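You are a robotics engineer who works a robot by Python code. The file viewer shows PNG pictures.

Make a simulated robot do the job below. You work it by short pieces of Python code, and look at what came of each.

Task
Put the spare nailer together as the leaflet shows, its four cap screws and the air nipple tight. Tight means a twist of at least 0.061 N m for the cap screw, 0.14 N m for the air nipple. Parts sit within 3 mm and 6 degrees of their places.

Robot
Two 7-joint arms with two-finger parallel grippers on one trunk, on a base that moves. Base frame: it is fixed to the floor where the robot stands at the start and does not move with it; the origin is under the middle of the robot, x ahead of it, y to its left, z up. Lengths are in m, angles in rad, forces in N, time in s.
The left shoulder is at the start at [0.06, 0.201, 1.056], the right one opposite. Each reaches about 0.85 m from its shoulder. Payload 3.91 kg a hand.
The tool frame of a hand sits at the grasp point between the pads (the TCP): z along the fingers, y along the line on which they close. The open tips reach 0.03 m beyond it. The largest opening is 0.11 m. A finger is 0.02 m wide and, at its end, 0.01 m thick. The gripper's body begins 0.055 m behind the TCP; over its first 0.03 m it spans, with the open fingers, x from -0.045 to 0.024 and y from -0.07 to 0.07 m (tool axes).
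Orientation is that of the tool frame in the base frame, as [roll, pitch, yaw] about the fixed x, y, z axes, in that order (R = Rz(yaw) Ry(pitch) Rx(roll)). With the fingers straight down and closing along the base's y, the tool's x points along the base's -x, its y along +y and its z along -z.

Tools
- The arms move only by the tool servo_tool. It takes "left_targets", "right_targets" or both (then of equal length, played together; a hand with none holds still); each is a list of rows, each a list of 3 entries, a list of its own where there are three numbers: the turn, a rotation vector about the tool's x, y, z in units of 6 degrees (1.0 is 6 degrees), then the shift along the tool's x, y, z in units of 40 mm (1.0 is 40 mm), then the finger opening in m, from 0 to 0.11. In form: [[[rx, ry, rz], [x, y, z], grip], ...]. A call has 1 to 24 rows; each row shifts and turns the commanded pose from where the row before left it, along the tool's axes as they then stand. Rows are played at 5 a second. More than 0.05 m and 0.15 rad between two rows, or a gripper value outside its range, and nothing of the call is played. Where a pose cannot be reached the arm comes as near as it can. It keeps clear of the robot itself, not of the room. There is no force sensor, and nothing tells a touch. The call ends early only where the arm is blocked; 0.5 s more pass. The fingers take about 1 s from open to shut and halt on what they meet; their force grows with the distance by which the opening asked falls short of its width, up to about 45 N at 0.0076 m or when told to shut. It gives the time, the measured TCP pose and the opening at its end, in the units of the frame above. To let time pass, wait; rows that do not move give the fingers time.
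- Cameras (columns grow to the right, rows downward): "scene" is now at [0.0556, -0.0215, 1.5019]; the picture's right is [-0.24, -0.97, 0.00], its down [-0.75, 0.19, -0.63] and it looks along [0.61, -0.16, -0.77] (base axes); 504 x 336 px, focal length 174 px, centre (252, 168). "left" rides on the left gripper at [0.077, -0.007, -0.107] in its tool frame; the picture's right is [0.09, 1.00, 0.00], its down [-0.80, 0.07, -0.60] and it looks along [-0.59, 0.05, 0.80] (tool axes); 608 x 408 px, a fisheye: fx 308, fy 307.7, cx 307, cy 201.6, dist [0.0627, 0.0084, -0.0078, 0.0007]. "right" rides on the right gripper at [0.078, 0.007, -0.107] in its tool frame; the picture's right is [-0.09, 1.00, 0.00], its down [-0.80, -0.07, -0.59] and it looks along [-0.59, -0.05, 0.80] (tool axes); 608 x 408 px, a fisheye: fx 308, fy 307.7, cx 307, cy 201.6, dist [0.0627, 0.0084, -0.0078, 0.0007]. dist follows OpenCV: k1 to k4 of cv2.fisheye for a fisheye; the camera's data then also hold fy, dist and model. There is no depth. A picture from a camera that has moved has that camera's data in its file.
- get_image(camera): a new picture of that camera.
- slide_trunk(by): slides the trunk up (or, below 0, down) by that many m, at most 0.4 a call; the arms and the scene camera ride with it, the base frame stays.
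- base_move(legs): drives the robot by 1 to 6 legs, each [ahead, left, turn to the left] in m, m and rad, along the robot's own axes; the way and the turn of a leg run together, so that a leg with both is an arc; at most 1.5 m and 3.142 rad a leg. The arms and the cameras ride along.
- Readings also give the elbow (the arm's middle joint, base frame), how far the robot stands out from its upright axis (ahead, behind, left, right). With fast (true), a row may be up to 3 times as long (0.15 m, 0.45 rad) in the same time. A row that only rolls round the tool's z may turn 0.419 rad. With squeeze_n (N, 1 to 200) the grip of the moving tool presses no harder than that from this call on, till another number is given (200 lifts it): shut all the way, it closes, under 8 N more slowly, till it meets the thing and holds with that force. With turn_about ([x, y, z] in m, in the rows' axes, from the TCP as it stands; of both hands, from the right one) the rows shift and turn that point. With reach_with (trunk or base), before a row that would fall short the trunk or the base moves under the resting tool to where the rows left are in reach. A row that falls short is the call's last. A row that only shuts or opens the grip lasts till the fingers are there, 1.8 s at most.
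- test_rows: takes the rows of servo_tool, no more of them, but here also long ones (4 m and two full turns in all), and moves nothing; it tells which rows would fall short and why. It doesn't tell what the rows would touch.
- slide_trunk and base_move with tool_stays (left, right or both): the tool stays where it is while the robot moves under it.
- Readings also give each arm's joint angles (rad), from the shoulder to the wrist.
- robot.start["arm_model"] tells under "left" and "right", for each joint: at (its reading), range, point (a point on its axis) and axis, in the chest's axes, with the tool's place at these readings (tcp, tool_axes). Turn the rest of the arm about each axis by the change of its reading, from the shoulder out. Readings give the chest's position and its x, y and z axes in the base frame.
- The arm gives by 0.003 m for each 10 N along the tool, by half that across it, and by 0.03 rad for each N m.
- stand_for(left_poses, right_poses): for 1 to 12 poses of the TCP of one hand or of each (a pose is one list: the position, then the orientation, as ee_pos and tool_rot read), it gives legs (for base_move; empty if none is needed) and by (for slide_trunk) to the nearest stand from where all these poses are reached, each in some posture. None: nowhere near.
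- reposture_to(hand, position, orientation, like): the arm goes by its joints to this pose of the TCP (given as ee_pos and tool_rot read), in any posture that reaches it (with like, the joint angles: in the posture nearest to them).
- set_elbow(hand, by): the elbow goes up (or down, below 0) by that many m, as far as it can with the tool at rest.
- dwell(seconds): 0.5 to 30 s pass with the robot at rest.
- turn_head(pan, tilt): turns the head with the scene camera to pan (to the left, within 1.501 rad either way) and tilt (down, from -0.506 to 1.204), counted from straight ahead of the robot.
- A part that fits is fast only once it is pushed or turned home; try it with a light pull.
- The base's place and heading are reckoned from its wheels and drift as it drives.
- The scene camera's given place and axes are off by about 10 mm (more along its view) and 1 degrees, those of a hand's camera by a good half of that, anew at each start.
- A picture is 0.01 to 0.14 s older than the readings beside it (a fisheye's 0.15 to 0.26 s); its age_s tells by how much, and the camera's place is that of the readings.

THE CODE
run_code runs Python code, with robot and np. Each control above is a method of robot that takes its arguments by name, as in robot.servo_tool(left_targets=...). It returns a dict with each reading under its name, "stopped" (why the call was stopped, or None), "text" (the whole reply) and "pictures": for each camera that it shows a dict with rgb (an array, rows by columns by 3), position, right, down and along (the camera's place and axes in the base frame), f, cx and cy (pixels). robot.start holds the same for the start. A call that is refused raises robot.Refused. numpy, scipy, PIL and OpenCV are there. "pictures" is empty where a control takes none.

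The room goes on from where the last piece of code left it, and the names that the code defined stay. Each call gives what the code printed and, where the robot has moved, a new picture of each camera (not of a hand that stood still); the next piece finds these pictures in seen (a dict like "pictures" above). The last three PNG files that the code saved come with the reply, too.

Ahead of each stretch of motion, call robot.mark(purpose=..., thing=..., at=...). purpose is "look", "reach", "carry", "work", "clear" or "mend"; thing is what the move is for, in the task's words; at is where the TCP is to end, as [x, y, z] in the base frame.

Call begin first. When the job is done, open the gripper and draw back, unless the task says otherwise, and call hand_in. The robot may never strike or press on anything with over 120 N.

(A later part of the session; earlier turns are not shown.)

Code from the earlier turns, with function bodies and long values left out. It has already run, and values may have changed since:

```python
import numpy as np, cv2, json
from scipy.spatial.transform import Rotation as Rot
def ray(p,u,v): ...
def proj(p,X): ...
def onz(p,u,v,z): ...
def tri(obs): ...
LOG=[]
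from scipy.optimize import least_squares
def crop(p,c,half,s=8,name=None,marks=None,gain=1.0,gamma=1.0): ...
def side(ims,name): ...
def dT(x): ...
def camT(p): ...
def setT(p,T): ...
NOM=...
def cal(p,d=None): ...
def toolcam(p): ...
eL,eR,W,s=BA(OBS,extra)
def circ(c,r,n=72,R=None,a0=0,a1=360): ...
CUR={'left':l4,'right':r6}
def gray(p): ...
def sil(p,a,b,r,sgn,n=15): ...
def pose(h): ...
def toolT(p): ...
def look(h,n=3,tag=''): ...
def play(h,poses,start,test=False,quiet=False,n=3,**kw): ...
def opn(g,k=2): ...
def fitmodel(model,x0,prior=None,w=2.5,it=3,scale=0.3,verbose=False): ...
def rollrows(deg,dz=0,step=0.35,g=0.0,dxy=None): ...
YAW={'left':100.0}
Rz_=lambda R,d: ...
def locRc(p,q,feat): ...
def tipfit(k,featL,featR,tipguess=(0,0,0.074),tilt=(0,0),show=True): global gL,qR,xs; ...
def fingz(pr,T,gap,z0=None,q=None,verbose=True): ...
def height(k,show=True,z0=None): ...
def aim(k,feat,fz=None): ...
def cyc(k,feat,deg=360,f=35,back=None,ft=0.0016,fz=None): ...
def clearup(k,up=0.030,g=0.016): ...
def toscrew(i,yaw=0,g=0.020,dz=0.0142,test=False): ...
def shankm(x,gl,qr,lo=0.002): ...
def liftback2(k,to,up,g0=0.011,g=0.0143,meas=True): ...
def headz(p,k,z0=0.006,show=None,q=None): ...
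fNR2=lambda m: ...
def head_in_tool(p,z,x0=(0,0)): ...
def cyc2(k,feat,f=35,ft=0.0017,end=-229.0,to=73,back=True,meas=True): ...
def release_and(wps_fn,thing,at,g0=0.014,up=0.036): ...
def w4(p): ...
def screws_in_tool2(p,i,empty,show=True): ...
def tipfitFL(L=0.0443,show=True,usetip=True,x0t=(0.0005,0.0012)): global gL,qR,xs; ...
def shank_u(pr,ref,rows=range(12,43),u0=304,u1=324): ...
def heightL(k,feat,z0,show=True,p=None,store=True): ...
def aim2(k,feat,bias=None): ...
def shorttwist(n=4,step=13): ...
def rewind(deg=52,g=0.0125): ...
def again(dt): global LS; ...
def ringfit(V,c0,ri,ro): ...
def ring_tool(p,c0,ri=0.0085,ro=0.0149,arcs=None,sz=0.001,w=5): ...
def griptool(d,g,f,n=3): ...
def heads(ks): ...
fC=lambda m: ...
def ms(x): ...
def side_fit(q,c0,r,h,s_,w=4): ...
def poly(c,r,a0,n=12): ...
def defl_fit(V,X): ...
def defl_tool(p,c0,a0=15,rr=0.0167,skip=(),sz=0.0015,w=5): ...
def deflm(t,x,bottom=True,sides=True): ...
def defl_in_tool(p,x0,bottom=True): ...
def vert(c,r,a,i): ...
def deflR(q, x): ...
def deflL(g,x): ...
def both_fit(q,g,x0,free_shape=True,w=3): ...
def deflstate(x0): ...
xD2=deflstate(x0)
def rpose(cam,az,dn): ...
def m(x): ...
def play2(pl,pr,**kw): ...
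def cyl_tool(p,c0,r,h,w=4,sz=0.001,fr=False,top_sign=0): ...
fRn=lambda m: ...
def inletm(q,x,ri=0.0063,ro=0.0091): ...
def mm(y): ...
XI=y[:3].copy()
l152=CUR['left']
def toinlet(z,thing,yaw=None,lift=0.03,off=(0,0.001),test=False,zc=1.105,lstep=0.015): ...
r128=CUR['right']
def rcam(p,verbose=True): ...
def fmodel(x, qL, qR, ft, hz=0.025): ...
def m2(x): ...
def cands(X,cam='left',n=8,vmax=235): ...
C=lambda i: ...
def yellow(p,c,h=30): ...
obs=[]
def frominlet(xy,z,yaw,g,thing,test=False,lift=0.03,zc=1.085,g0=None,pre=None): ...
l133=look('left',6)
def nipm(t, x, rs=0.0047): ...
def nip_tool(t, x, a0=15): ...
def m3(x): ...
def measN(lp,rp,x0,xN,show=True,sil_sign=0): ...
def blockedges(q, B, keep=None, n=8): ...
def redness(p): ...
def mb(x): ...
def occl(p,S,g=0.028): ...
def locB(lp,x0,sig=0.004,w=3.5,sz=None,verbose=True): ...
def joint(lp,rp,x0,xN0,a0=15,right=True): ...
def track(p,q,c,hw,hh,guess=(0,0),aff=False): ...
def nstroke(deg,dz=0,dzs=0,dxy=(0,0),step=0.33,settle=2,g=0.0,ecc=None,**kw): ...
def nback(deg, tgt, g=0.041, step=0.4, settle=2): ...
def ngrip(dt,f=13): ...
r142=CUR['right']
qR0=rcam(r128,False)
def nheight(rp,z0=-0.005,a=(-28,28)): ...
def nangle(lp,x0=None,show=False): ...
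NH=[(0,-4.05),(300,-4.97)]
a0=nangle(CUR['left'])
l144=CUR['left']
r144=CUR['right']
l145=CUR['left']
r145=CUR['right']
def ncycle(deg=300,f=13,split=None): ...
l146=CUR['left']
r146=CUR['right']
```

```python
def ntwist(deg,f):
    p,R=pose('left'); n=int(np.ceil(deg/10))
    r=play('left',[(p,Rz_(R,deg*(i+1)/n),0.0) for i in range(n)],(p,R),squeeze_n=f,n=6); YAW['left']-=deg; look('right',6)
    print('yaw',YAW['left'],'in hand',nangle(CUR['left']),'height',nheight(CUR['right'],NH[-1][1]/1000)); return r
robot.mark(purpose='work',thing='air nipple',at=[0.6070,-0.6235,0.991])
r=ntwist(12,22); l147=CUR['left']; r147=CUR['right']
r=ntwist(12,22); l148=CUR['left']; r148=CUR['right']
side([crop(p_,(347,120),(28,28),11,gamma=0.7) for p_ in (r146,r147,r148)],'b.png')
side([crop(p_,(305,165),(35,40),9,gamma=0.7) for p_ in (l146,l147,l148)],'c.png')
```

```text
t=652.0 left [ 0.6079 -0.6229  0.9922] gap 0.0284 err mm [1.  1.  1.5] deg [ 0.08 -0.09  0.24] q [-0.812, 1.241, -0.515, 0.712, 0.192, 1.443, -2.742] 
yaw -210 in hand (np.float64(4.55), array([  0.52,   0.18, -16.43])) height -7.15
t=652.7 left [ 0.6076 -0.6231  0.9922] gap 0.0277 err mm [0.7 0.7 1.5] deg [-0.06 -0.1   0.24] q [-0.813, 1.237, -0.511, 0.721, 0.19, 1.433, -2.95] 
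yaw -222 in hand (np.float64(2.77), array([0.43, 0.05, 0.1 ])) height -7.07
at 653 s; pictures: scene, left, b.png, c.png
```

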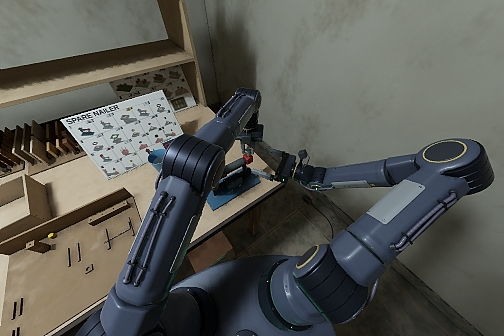

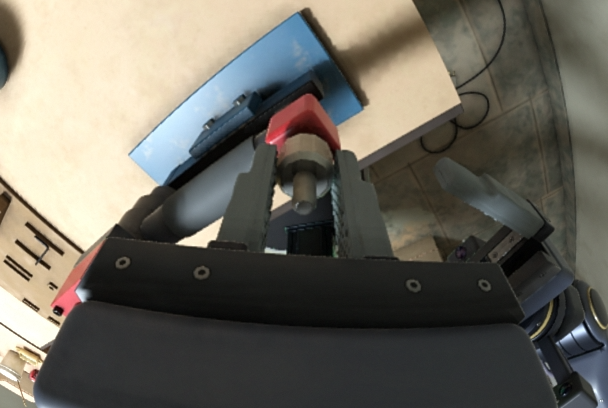

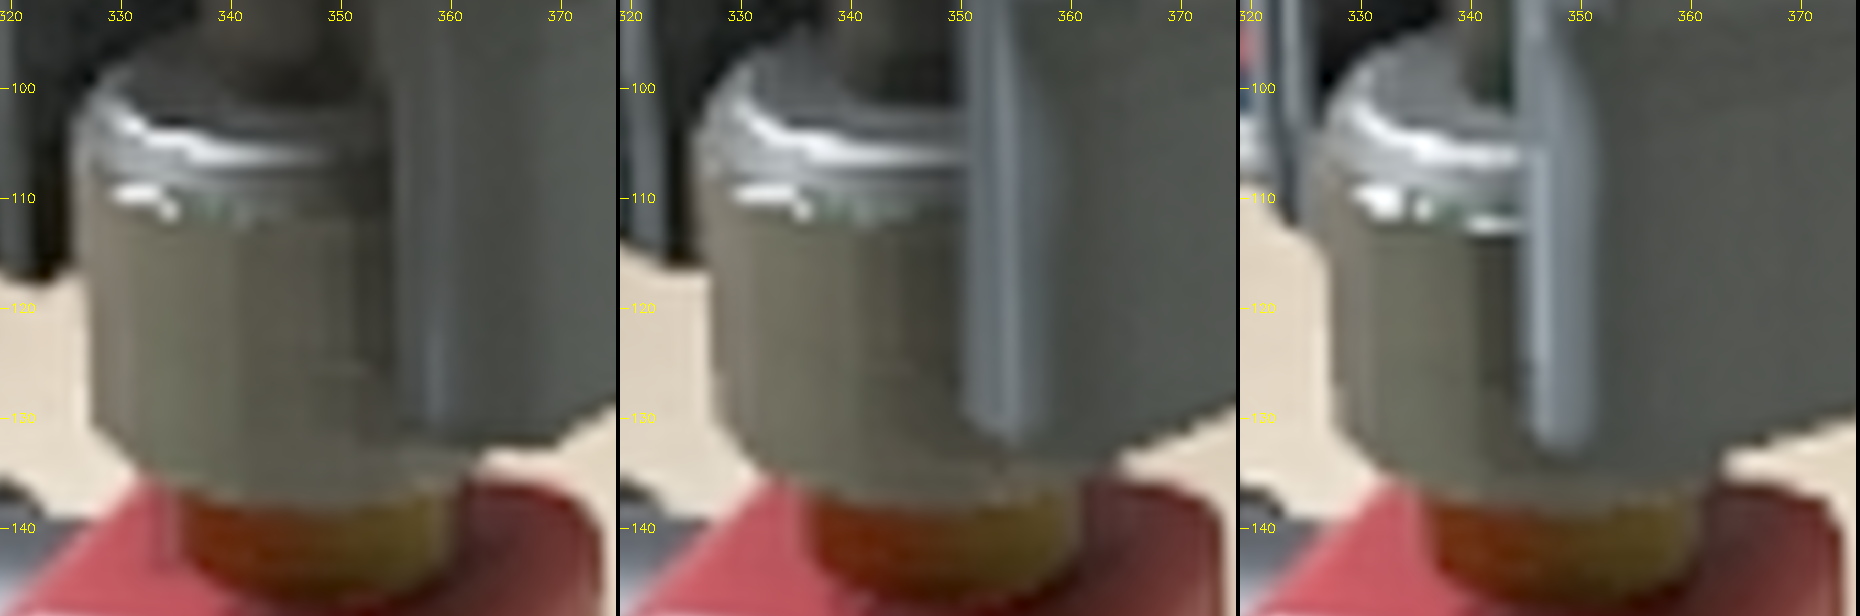

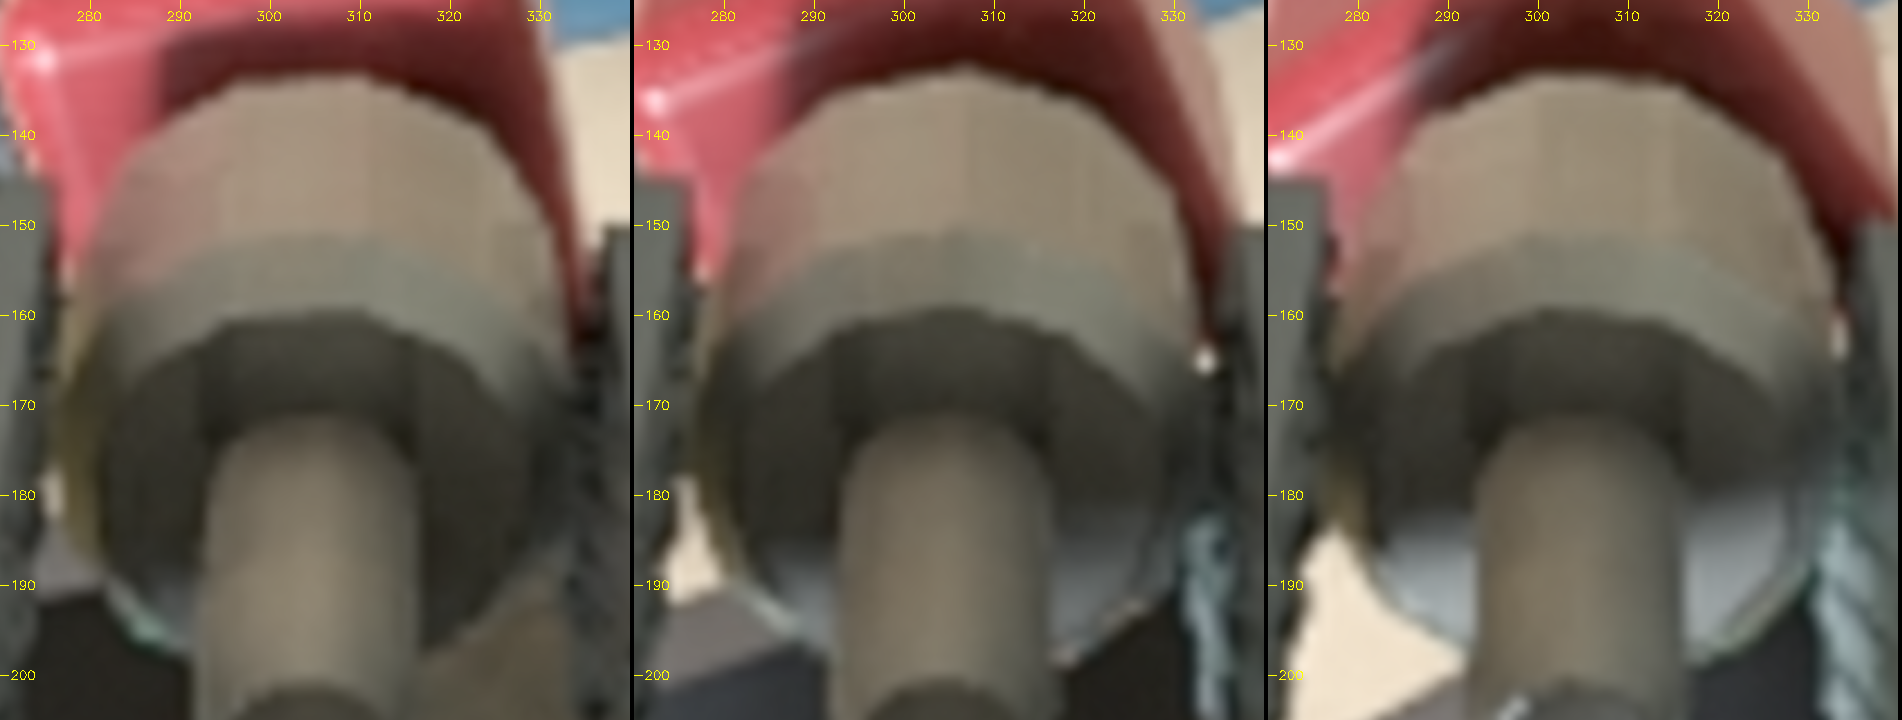

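```python
print(robot.test_rows(left_targets=rollrows(5))['text'])
def camrot(p,q):
    # rotation of the hand camera about the tool axis between two pictures, from far-away background features (epipolar-free: rotation about known axis through the tool)
    a=np.clip(gray(p),0,255).astype(np.uint8); b=np.clip(gray(q),0,255).astype(np.uint8); m=np.zeros(a.shape,np.uint8); m[5:235,10:598]=255; m[120:,200:410]=0; m[:,420:][120:]=0
    pts=cv2.goodFeaturesToTrack(a,200,0.01,6,mask=m); p2,st,er=cv2.calcOpticalFlowPyrLK(a,b,pts,None,winSize=(15,15),maxLevel=4,criteria=(3,50,0.001))
    p3,st2,_=cv2.calcOpticalFlowPyrLK(b,a,p2,None,winSize=(15,15),maxLevel=4,criteria=(3,50,0.001)); ok=(st[:,0]==1)&(np.linalg.norm(p3-pts,axis=2)[:,0]<0.3)
    A=pts[ok,0]+0.5; B=p2[ok,0]+0.5; c=cal(p); Tt=toolT(p); Tc=np.linalg.inv(Tt)@camT(c)
    X=[]; keep=[]
    for i,(u,v) in enumerate(A):
        P=onz(c,u,v,0.785); o,d=ray(c,u,v)
        if d[2]>-0.15: continue
        if P[0]<0.47 or P[1]<-0.86: P=onz(c,u,v,0.0)
        X.append(P); keep.append(i)
    X=np.array(X); B=B[keep]
    f=lambda x:(proj(setT(c,Tt@dT(x)@Tc),X)-B).ravel()
    s=least_squares(f,np.zeros(6),loss='cauchy',f_scale=2.0); s=least_squares(f,s.x,loss='cauchy',f_scale=0.3)
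    return np.round(s.x[:3]*1e3,2),np.round(np.degrees(s.x[3:]),3),len(X),round(float(np.median(np.abs(s.fun))),3)
print(camrot(l146,l147),camrot(l147,l148))
r=ntwist(5,32); l149=CUR['left']; r149=CUR['right']; print(camrot(l148,l149))
```

```text
every row is in reach
(array([ 0.57, -0.79,  3.38]), array([-0.781, -0.255,  8.732]), 57, 1.312) (array([-62.7 ,  31.11,  12.44]), array([10.114, 16.512, 11.495]), 29, 1.478)
t=653.5 left [ 0.6077 -0.6226  0.9921] gap 0.0274 err mm [0.9 1.2 1.4] deg [-0.03  0.02  0.28] q [-0.785, 1.227, -0.428, 0.714, 0.113, 1.436, -3.007] 
yaw -227 in hand (np.float64(7.0), array([ 0.31,  0.04, -1.32])) height -7.13
(array([0.46, 0.28, 3.21]), array([-0.052, -0.225,  6.902]), 54, 0.518)
at 654 s; pictures: scene, left
```

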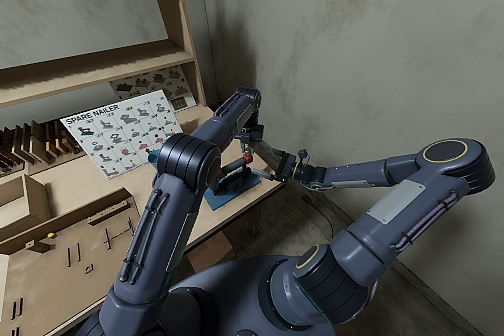

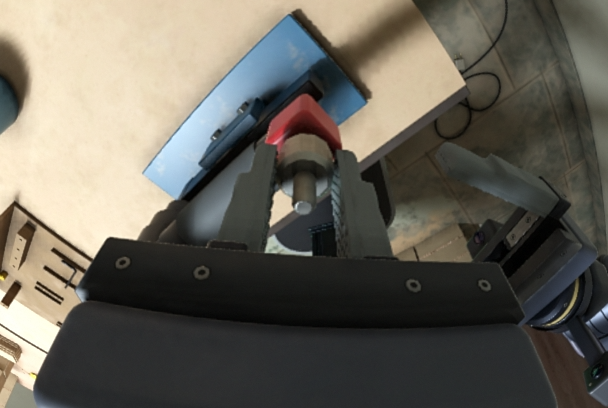

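```python
robot.mark(purpose='clear',thing='air nipple',at=[0.6070,-0.6235,0.991])
r=opn(0.038,k=1); l150=look('left',8); r150=look('right',6)
print('spring-back',camrot(l149,l150),'in hand',nangle(l150),'height',nheight(r150,-0.0071))
for lp in (l145,l146,l147,l148,l149,l150):
    f=lambda R:round(np.degrees(Rot.from_matrix(R@lp['C'][:3,:3].T).as_rotvec()[2]),2)
    print(f(lp['tR']),f((camT(lp)@np.linalg.inv(NOM['left']))[:3,:3]))
side([crop(p_,(347,120),(28,28),11,gamma=0.7) for p_ in (r148,r149,r150)],'a.png')
```

```text
t=654.4 left [ 0.6068 -0.6237  0.992 ] gap 0.0379 err mm [-0.   0.1  1.3] deg [ 0.12  0.08 -0.21] q [-0.785, 1.23, -0.426, 0.709, 0.113, 1.44, -3.016] 
spring-back (array([0.62, 1.36, 0.51]), array([ 0.029, -0.065,  0.52 ]), 128, 0.269) in hand (np.float64(2.9), array([-0.36, -1.28, -1.71])) height -7.16
-0.39 -0.25
-0.11 -0.15
0.26 0.22
0.29 0.2
0.3 0.26
-0.21 -0.2
at 654 s; pictures: scene, left, a.png
```

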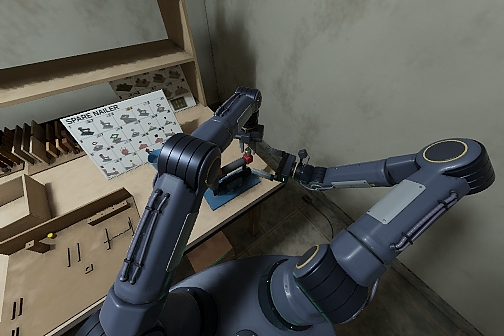

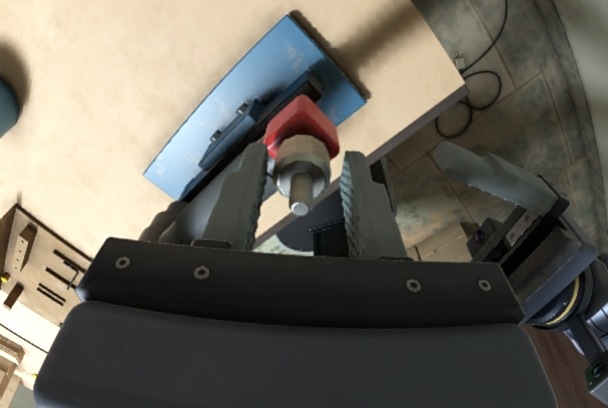

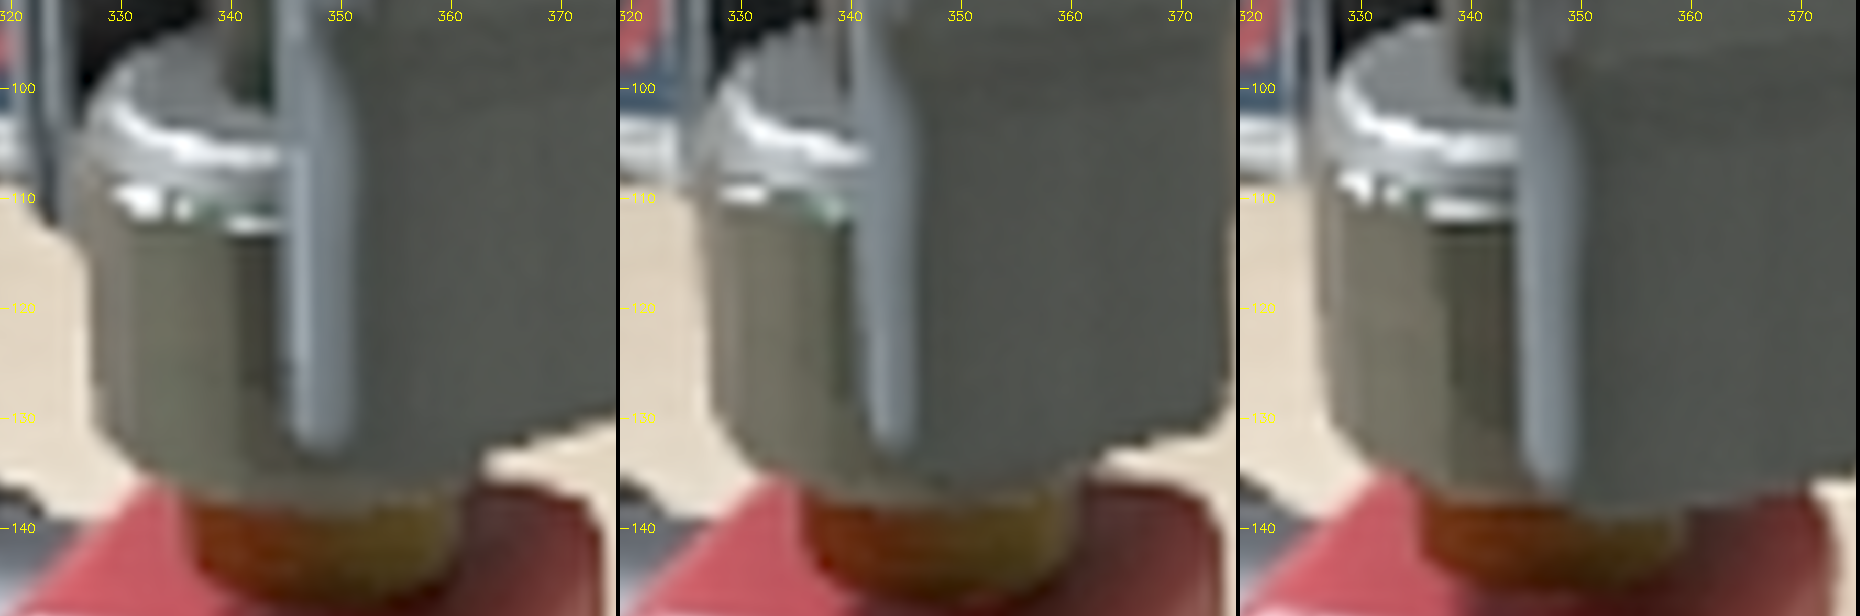

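```python
p=LOG[6]
side([np.rot90(crop(p,(345,20),(22,22),22,gamma=1.3),2),np.rot90(crop(p,(206,68),(14,16),30,gamma=0.8),2)],'b.png')
print([ (i,LOG[i]['cam'],np.round(LOG[i]['position'],2)) for i in range(0,12)])
```

```text
[(0, 'scene', array([ 0.21, -0.16,  1.5 ])), (1, 'left', array([ 0.52, -0.05,  1.25])), (2, 'right', array([ 0.47, -0.36,  1.27])), (3, 'right', array([ 0.8 , -0.25,  1.05])), (4, 'scene', array([ 0.22, -0.16,  1.5 ])), (5, 'right', array([ 0.8 , -0.25,  1.05])), (6, 'right', array([ 0.83, -0.21,  0.99])), (7, 'left', array([ 0.52, -0.05,  1.25])), (8, 'right', array([ 0.54, -0.43,  1.23])), (9, 'left', array([ 0.51, -0.34,  1.25])), (10, 'right', array([ 0.39, -0.7 ,  1.23])), (11, 'scene', array([ 0.19, -0.33,  1.5 ]))]
at 654 s; pictures: b.png
```

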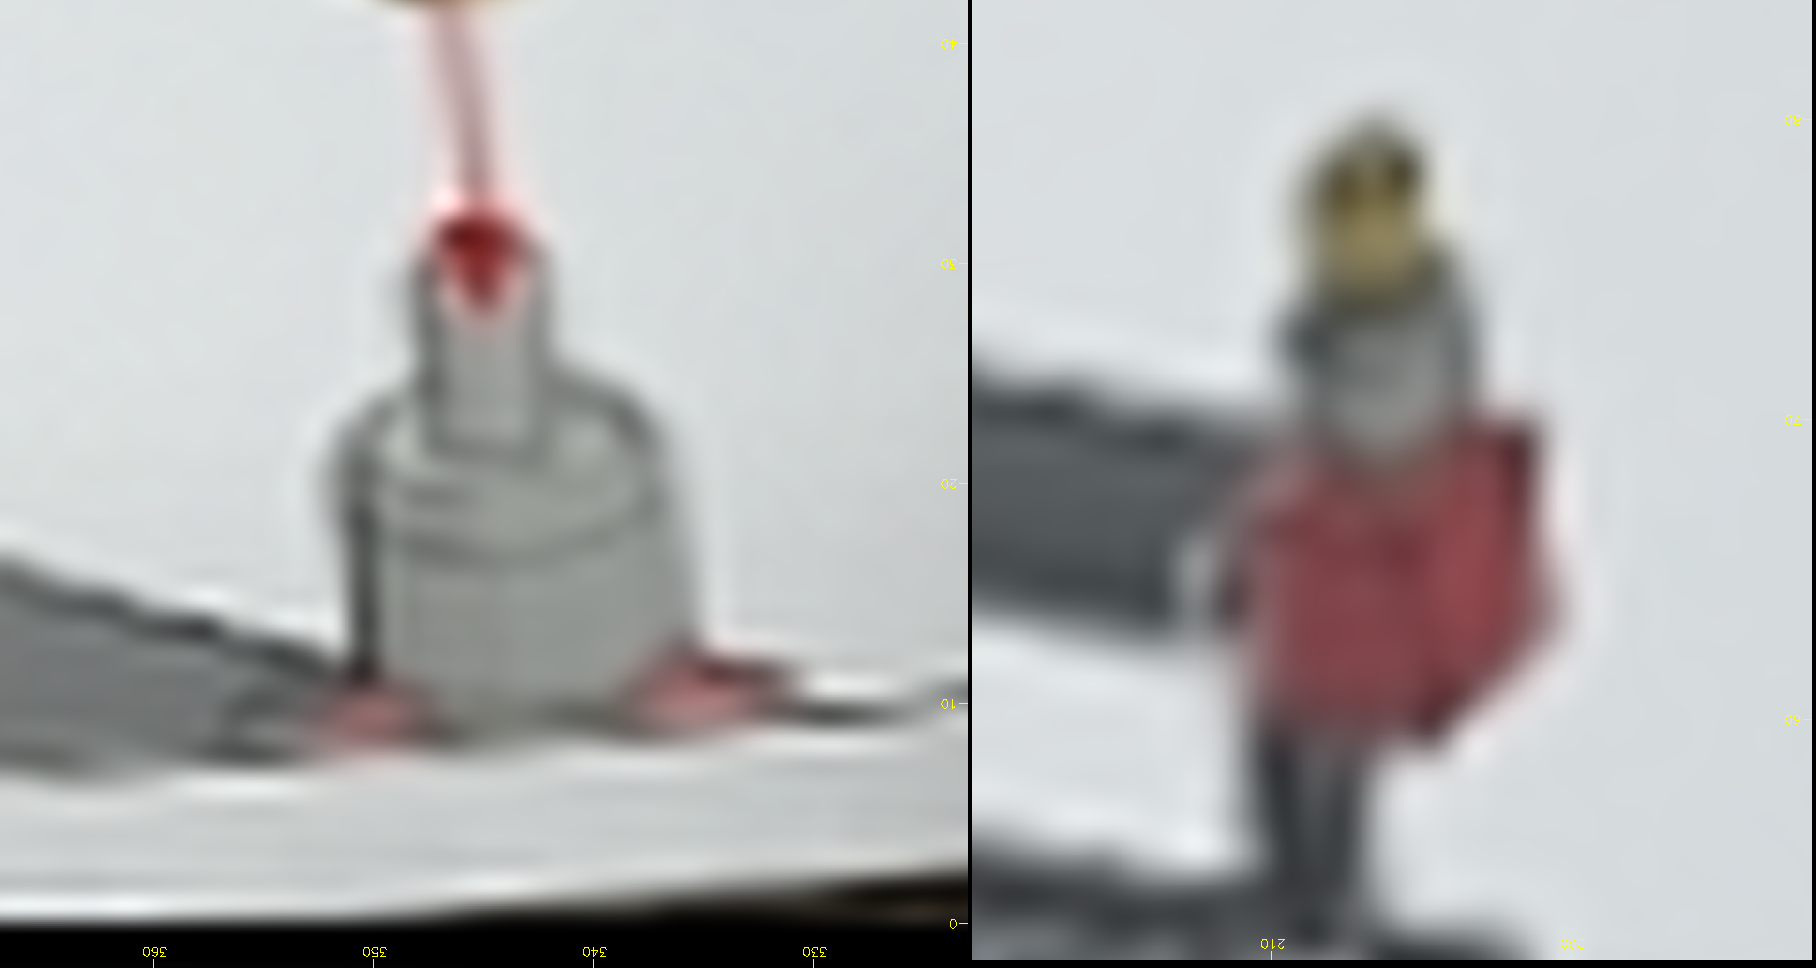

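View /workdir/runs/start0/b.png

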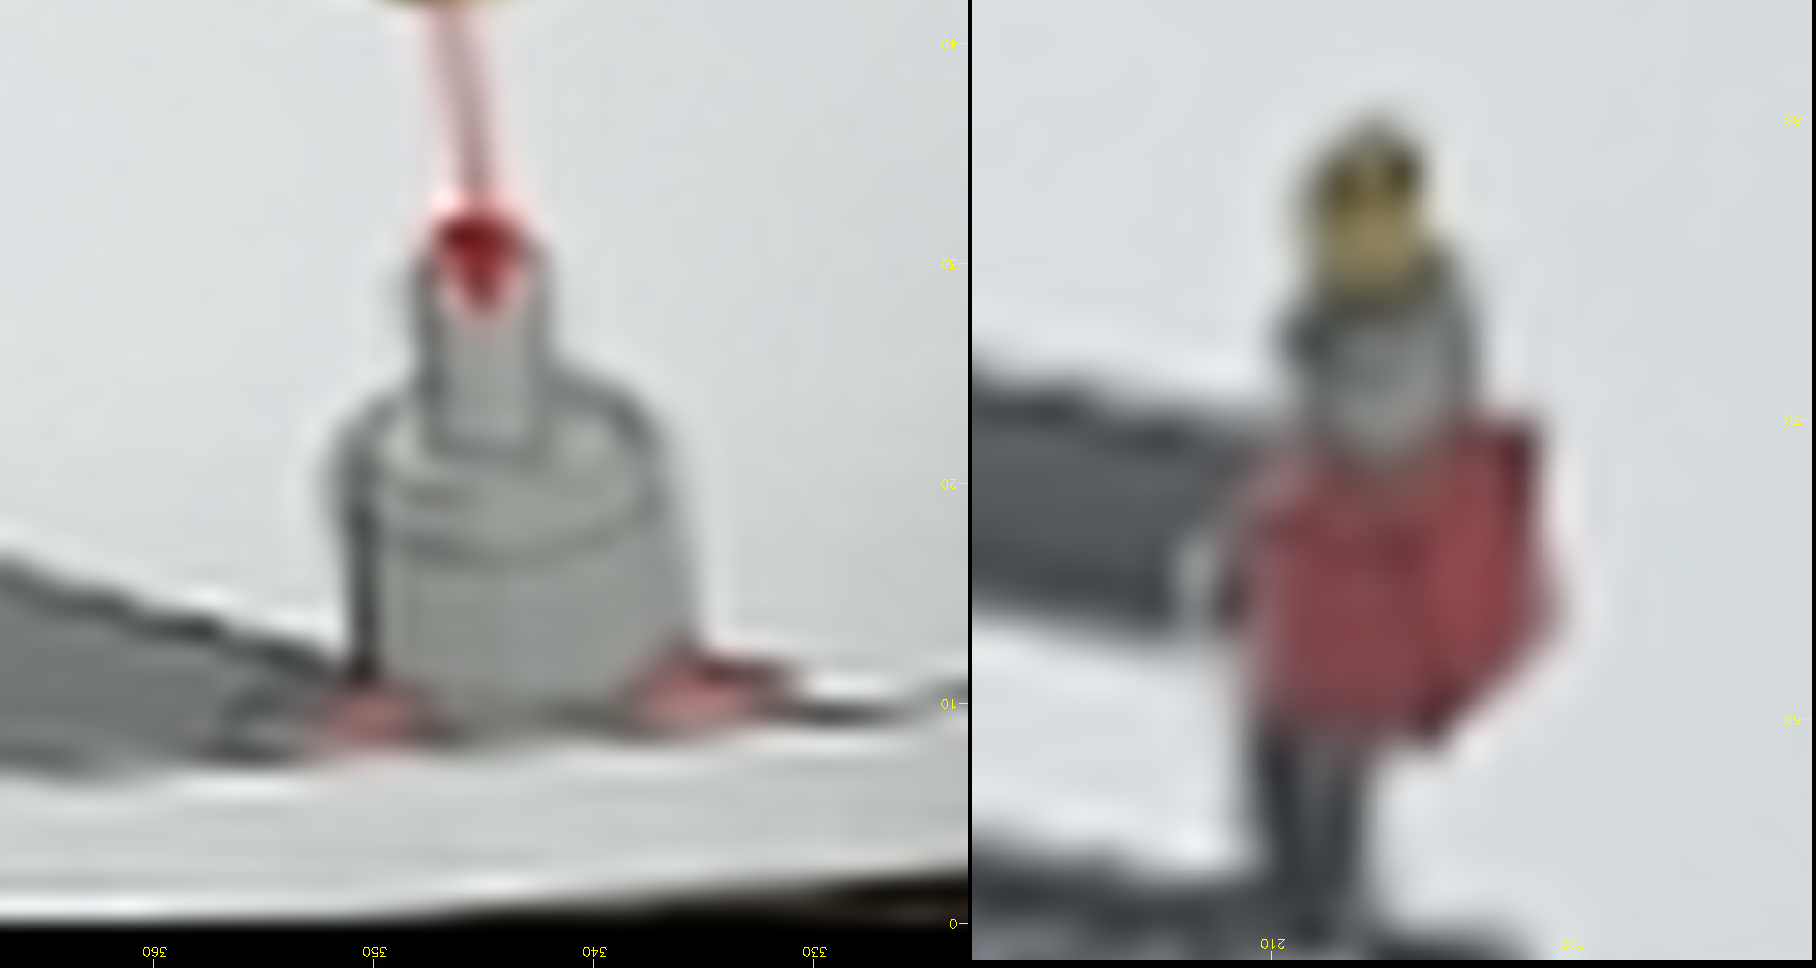

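```python
y=yellow(l133,(149,63)); print(y)
Xd,e=tri(obs+[(cal(l133),y[0],y[1])]); print(Xd,e)
q=cal(l133); print('wall foot',[np.round(onz(q,u,v,0.7865),3) for u,v in ((287,199),(230,160),(120,52))],'wall top',[np.round(onz(q,u,v,0.854),3) for u,v in ((20,58),(100,140),(190,225))])
frominlet((Xd[0],Xd[1]),0.852,0,0.03,'dust cap',test=True,lift=0.052,zc=1.085)
```

```text
(np.float64(146.1950113378685), np.float64(63.3718820861678), 441)
[0.8011 0.1535 0.8048] [0.0014, 0.0014, 0.0006, 0.0007, 0.0012, 0.0011, 0.0006, 0.0011, 0.001, 0.0011, 0.0021]
wall foot [array([0.814, 0.287, 0.786]), array([0.822, 0.236, 0.786]), array([0.819, 0.132, 0.786])] wall top [array([0.82 , 0.111, 0.854]), array([0.824, 0.169, 0.854]), array([0.83 , 0.232, 0.854])]
34 every row is in reach
at 654 s; pictures: scene
```

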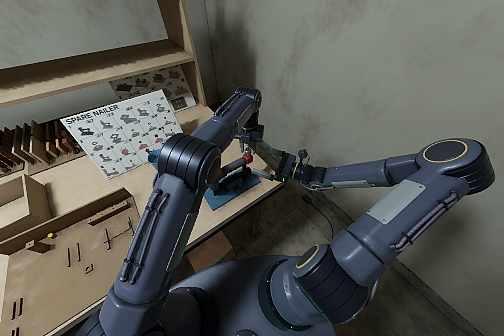

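```python
W['dust']=Xd
r=frominlet((0.7995,0.1535),0.852,0,0.03,'dust cap',lift=0.052,zc=1.085)
l151=look('left',6); r151=CUR['right']
side([crop(l151,(305,145),(60,55),8,gamma=0.8),crop(r151,(348,105),(40,50),9,gamma=0.8)],'c.png')
```

```text
t=663.4 left [0.7998 0.1534 0.8514] gap 0.0299 err mm [ 0.3 -0.1 -0.6] deg [-0.47  0.04  0.1 ] q [0.459, 1.093, -1.126, 0.871, 0.813, 1.251, -0.82]
at 663 s; pictures: scene, left, c.png
```

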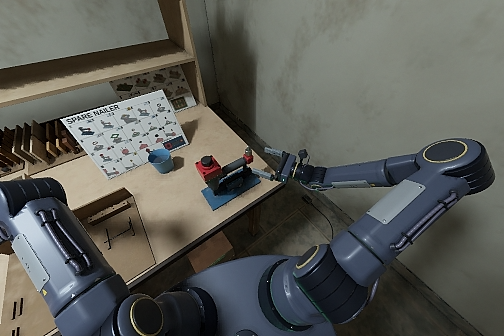

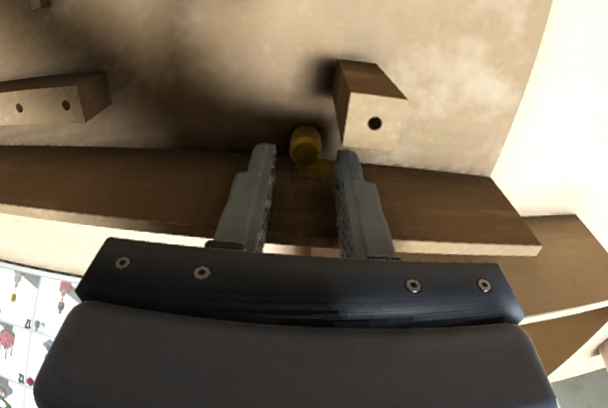

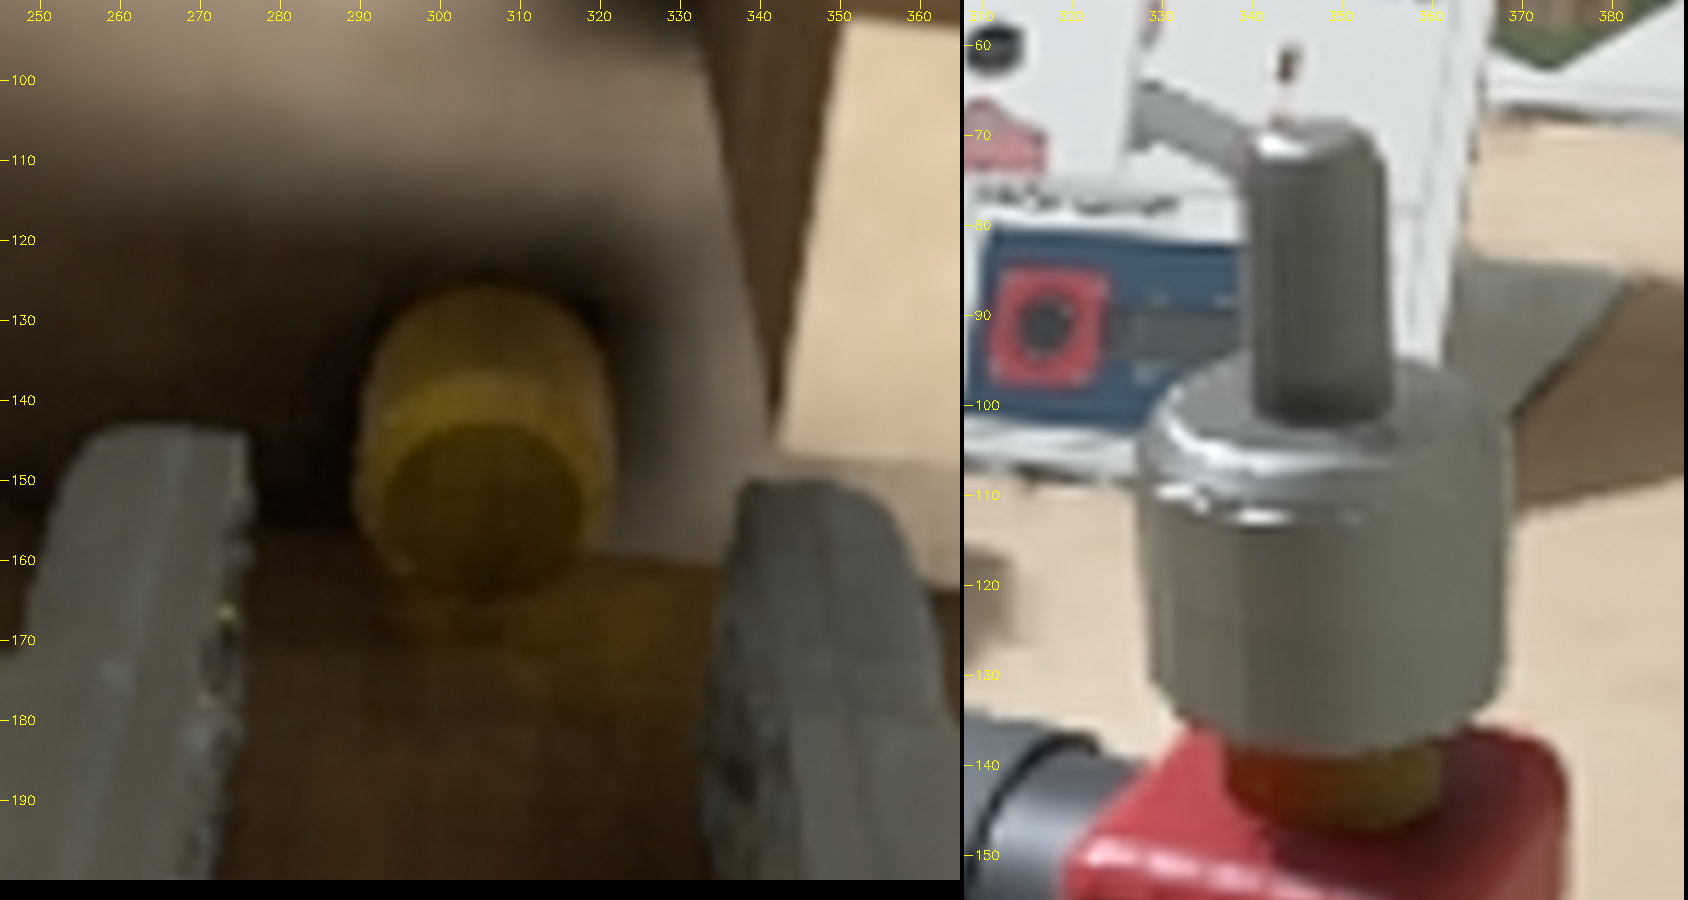

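```python
t=toolcam(l151)
def dcm(t,x,sg=1):
    # x: axis xy, z top, R, top-face r, chamfer h, height
    c=np.array(x[:3]); v=t['position']-c; a=np.degrees(np.arctan2(v[1],v[0])); Y=dict(ch=[0.5,0.5,-0.8],thr=1.5)
    out=[(t,circ(c,x[4],20,a0=a-110,a1=a+110),dict(ctr=c,sign=sg,ch=[0.6,0.5,0],thr=1.5)),(t,circ(c+[0,0,x[5]],x[3],14,a0=a-55,a1=a+55),dict(ctr=c,sign=-1,ch=[0.6,0.5,0],thr=1.5))]
    out+=[(t,circ(c+[0,0,x[6]],x[3],16,a0=a-70,a1=a+70),dict(ctr=c+[0,0,x[6]],sign=-1,**Y))]
    out+=[(t,sil(t,c+[0,0,x[5]],c+[0,0,x[6]*0.8],x[3],s_,10),dict(ctr=c+[0,0,0.008],sign=-1,**Y)) for s_ in (1,-1)]
    return out
c0=onz(t,305.5,154,0.0445); print(c0)
xD=fitmodel(lambda x:dcm(t,x),np.r_[c0,0.009,0.007,0.003,0.019],lambda x:[(x[2]+x[6]-0.0635)/0.0003],w=3,it=5,verbose=True); print(np.round(xD*1e3,2))
s=track(r128,r151,(348,178),28,20)[0]; qS=setT(r151,camT(qR0)); qS['cx']+=s[0]; qS['cy']+=s[1]; aR=np.degrees(np.arctan2(*(qS['position']-XI)[1::-1]))
def stm(x):
    top=XI+[x[0]*-0.39,x[0]*0.92,x[1]]; b=XI+[x[4]*-0.39,x[4]*0.92,x[3]]
    return [(qS,sil(qS,top-[0,0,0.004],b+[0,0,0.004],x[2],s_,10),dict(ctr=(top+b)/2)) for s_ in (1,-1)]+[(qS,circ(top,0.0034,8,a0=aR+120,a1=aR+220),dict(ctr=top-[0,0,0.003],sign=1)),(qS,circ(b,x[2],8,a0=aR-50,a1=aR+50),dict(ctr=b,sign=1))]
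xS=fitmodel(stm,np.r_[0,0.0345,0.0054,0.0137,0],w=2.5,it=4,verbose=True); print('stem: lateral top, z top, r, z base, lateral base',np.round(xS*1e3,2))
side([crop(l151,(305,145),(30,30),14,gamma=0.5,marks=[(proj(t,X),(0,255,0)) for _,X,o in dcm(t,xD)]),crop(r151,(348,100),(30,40),11,gamma=0.8,marks=[(proj(qS,X),(0,255,0)) for _,X,o in stm(xS)])],'a.png')
```

```text
[-0.0023  0.0002  0.0445]
  curves (n, mean px): [(20, 0.04), (10, -0.0), (16, -0.02), (10, -0.02), (10, -0.02)]
[-2.71  0.28 45.33  9.05  6.95  3.45 18.17]
  curves (n, mean px): [(10, -0.03), (10, 0.0), (6, -0.02), (8, -0.04)]
stem: lateral top, z top, r, z base, lateral base [-0.38 34.02  5.2  15.46 -0.56]
at 663 s; pictures: a.png
```

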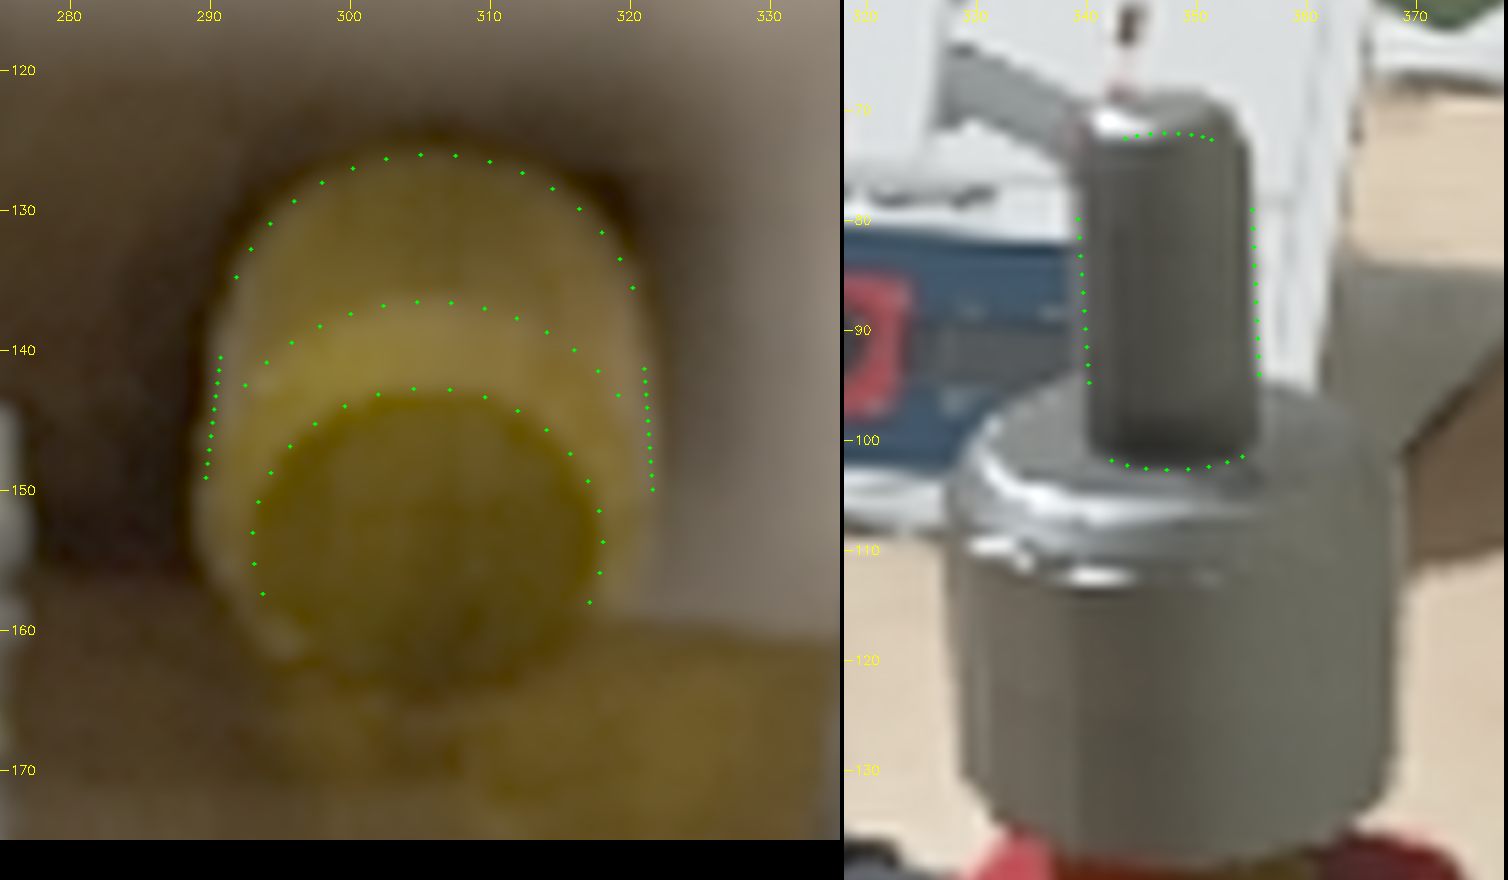

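```python
wf=onz(t,328,160,0.0635); wt=onz(t,305,243,0.0635-0.0675); print('wall foot',np.round(wf*1e3,1),'wall top',np.round(wt*1e3,1))
assert wf[0]<-0.018
robot.mark(purpose='reach',thing='dust cap',at=[0.8015,0.1537,0.8275])
r=griptool((-0.0019,0.0002,0.024),0.027,25)
l152=look('left',6); t2=toolcam(l152)
xD2=fitmodel(lambda x:dcm(t2,x)[:3],np.r_[-0.0005,0,0.021,xD[3:]],lambda x:np.r_[(x[3:]-xD[3:])/0.00005,(x[2]-0.021)/0.003],w=4,it=5,verbose=True); print(np.round(xD2*1e3,2))
crop(l152,(305,160),(45,40),11,'b.png',gamma=0.5,marks=[(proj(t2,X),(0,255,0)) for _,X,o in dcm(t2,xD2)]);
```

```text
wall foot [-15.4  15.4  63.5] wall top [-22.6   2.4  -4. ]
Traceback (most recent call last):
  File "code276", line 2, in <module>
    assert wf[0]<-0.018
           ^^^^^^^^^^^^
AssertionError
at 663 s; pictures: none, as the robot has not moved
```

```python
robot.mark(purpose='reach',thing='dust cap',at=[0.7995,0.1537,0.8275])
r=griptool((0.0,0.0002,0.024),0.027,25)
l152=look('left',6); t2=toolcam(l152)
xD2=fitmodel(lambda x:dcm(t2,x)[:3],np.r_[-0.0025,0,0.021,xD[3:]],lambda x:np.r_[(x[3:]-xD[3:])/0.00005,(x[2]-0.021)/0.003],w=4,it=5,verbose=True); print(np.round(xD2*1e3,2))
crop(l152,(305,165),(45,40),11,'b.png',gamma=0.5,marks=[(proj(t2,X),(0,255,0)) for _,X,o in dcm(t2,xD2)]);
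```

```text
t=665.5 left [0.7988 0.1525 0.8275] gap 0.0168 err mm [-0.7 -1.2 -0.5] deg [-0.01 -0.09  0.03] q [0.468, 1.124, -1.105, 0.885, 0.819, 1.203, -0.826] 
  curves (n, mean px): [(15, 0.12), (10, 0.17), (16, -0.16)]
[-4.05  0.22 22.69  9.04  6.94  3.43 18.18]
at 666 s; pictures: scene, left, b.png
```

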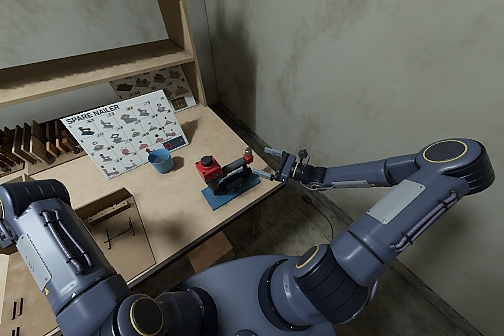

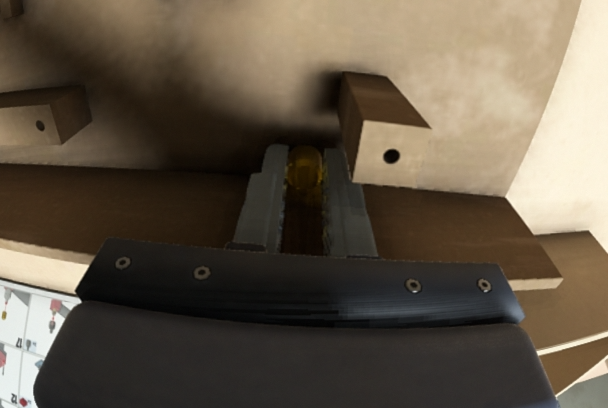

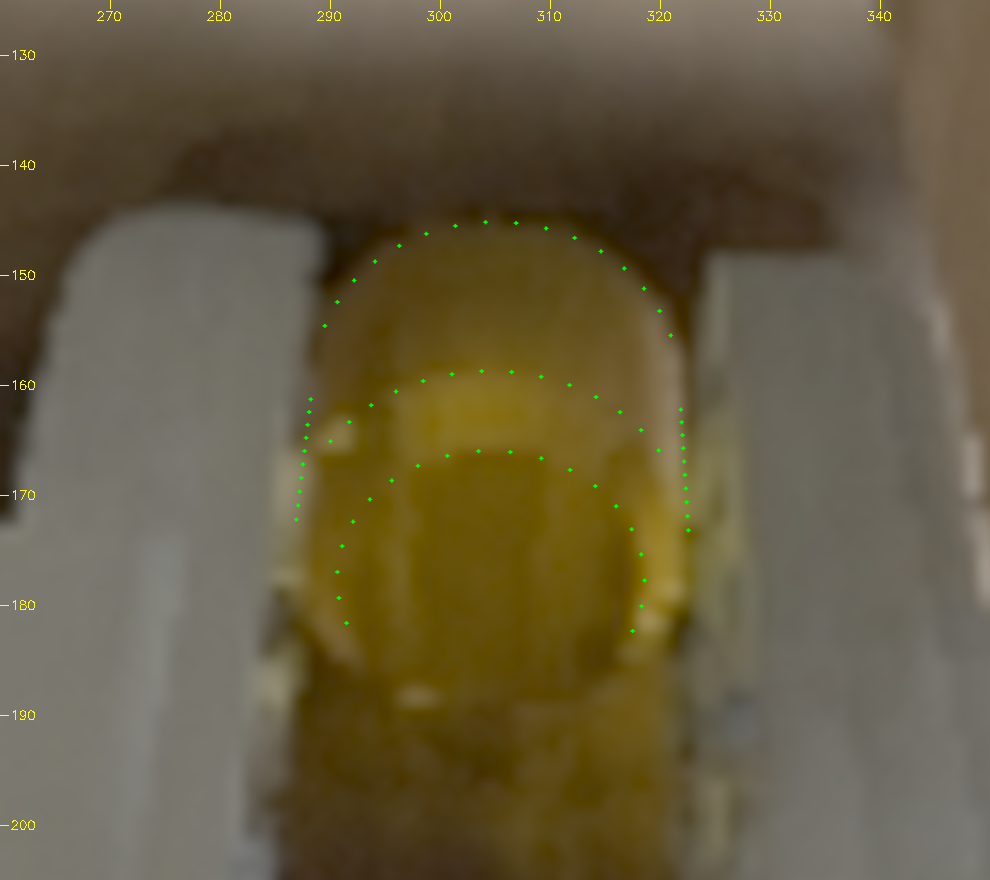

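```python
toinlet(1.043,'dust cap',yaw=20,zc=1.105,lift=0.05,off=(-0.0028,0.0003),lstep=0.025,test=True)
r=toinlet(1.043,'dust cap',yaw=20,zc=1.105,lift=0.05,off=(-0.0028,0.0003),lstep=0.025)
l153=look('left',6); r153=CUR['right']
side([crop(l153,(305,140),(55,60),7,gamma=0.8),crop(r153,(346,70),(40,48),9,gamma=0.7)],'c.png')
```

```text
28 every row is in reach
t=672.4 left [ 0.6043 -0.6234  1.0454] gap 0.0168 err mm [-0.2  0.9  2.4] deg [-0.22  0.08 -0.19] q [-0.948, 1.388, -1.326, 0.59, 0.944, 1.712, 1.077]
at 672 s; pictures: scene, left, c.png
```

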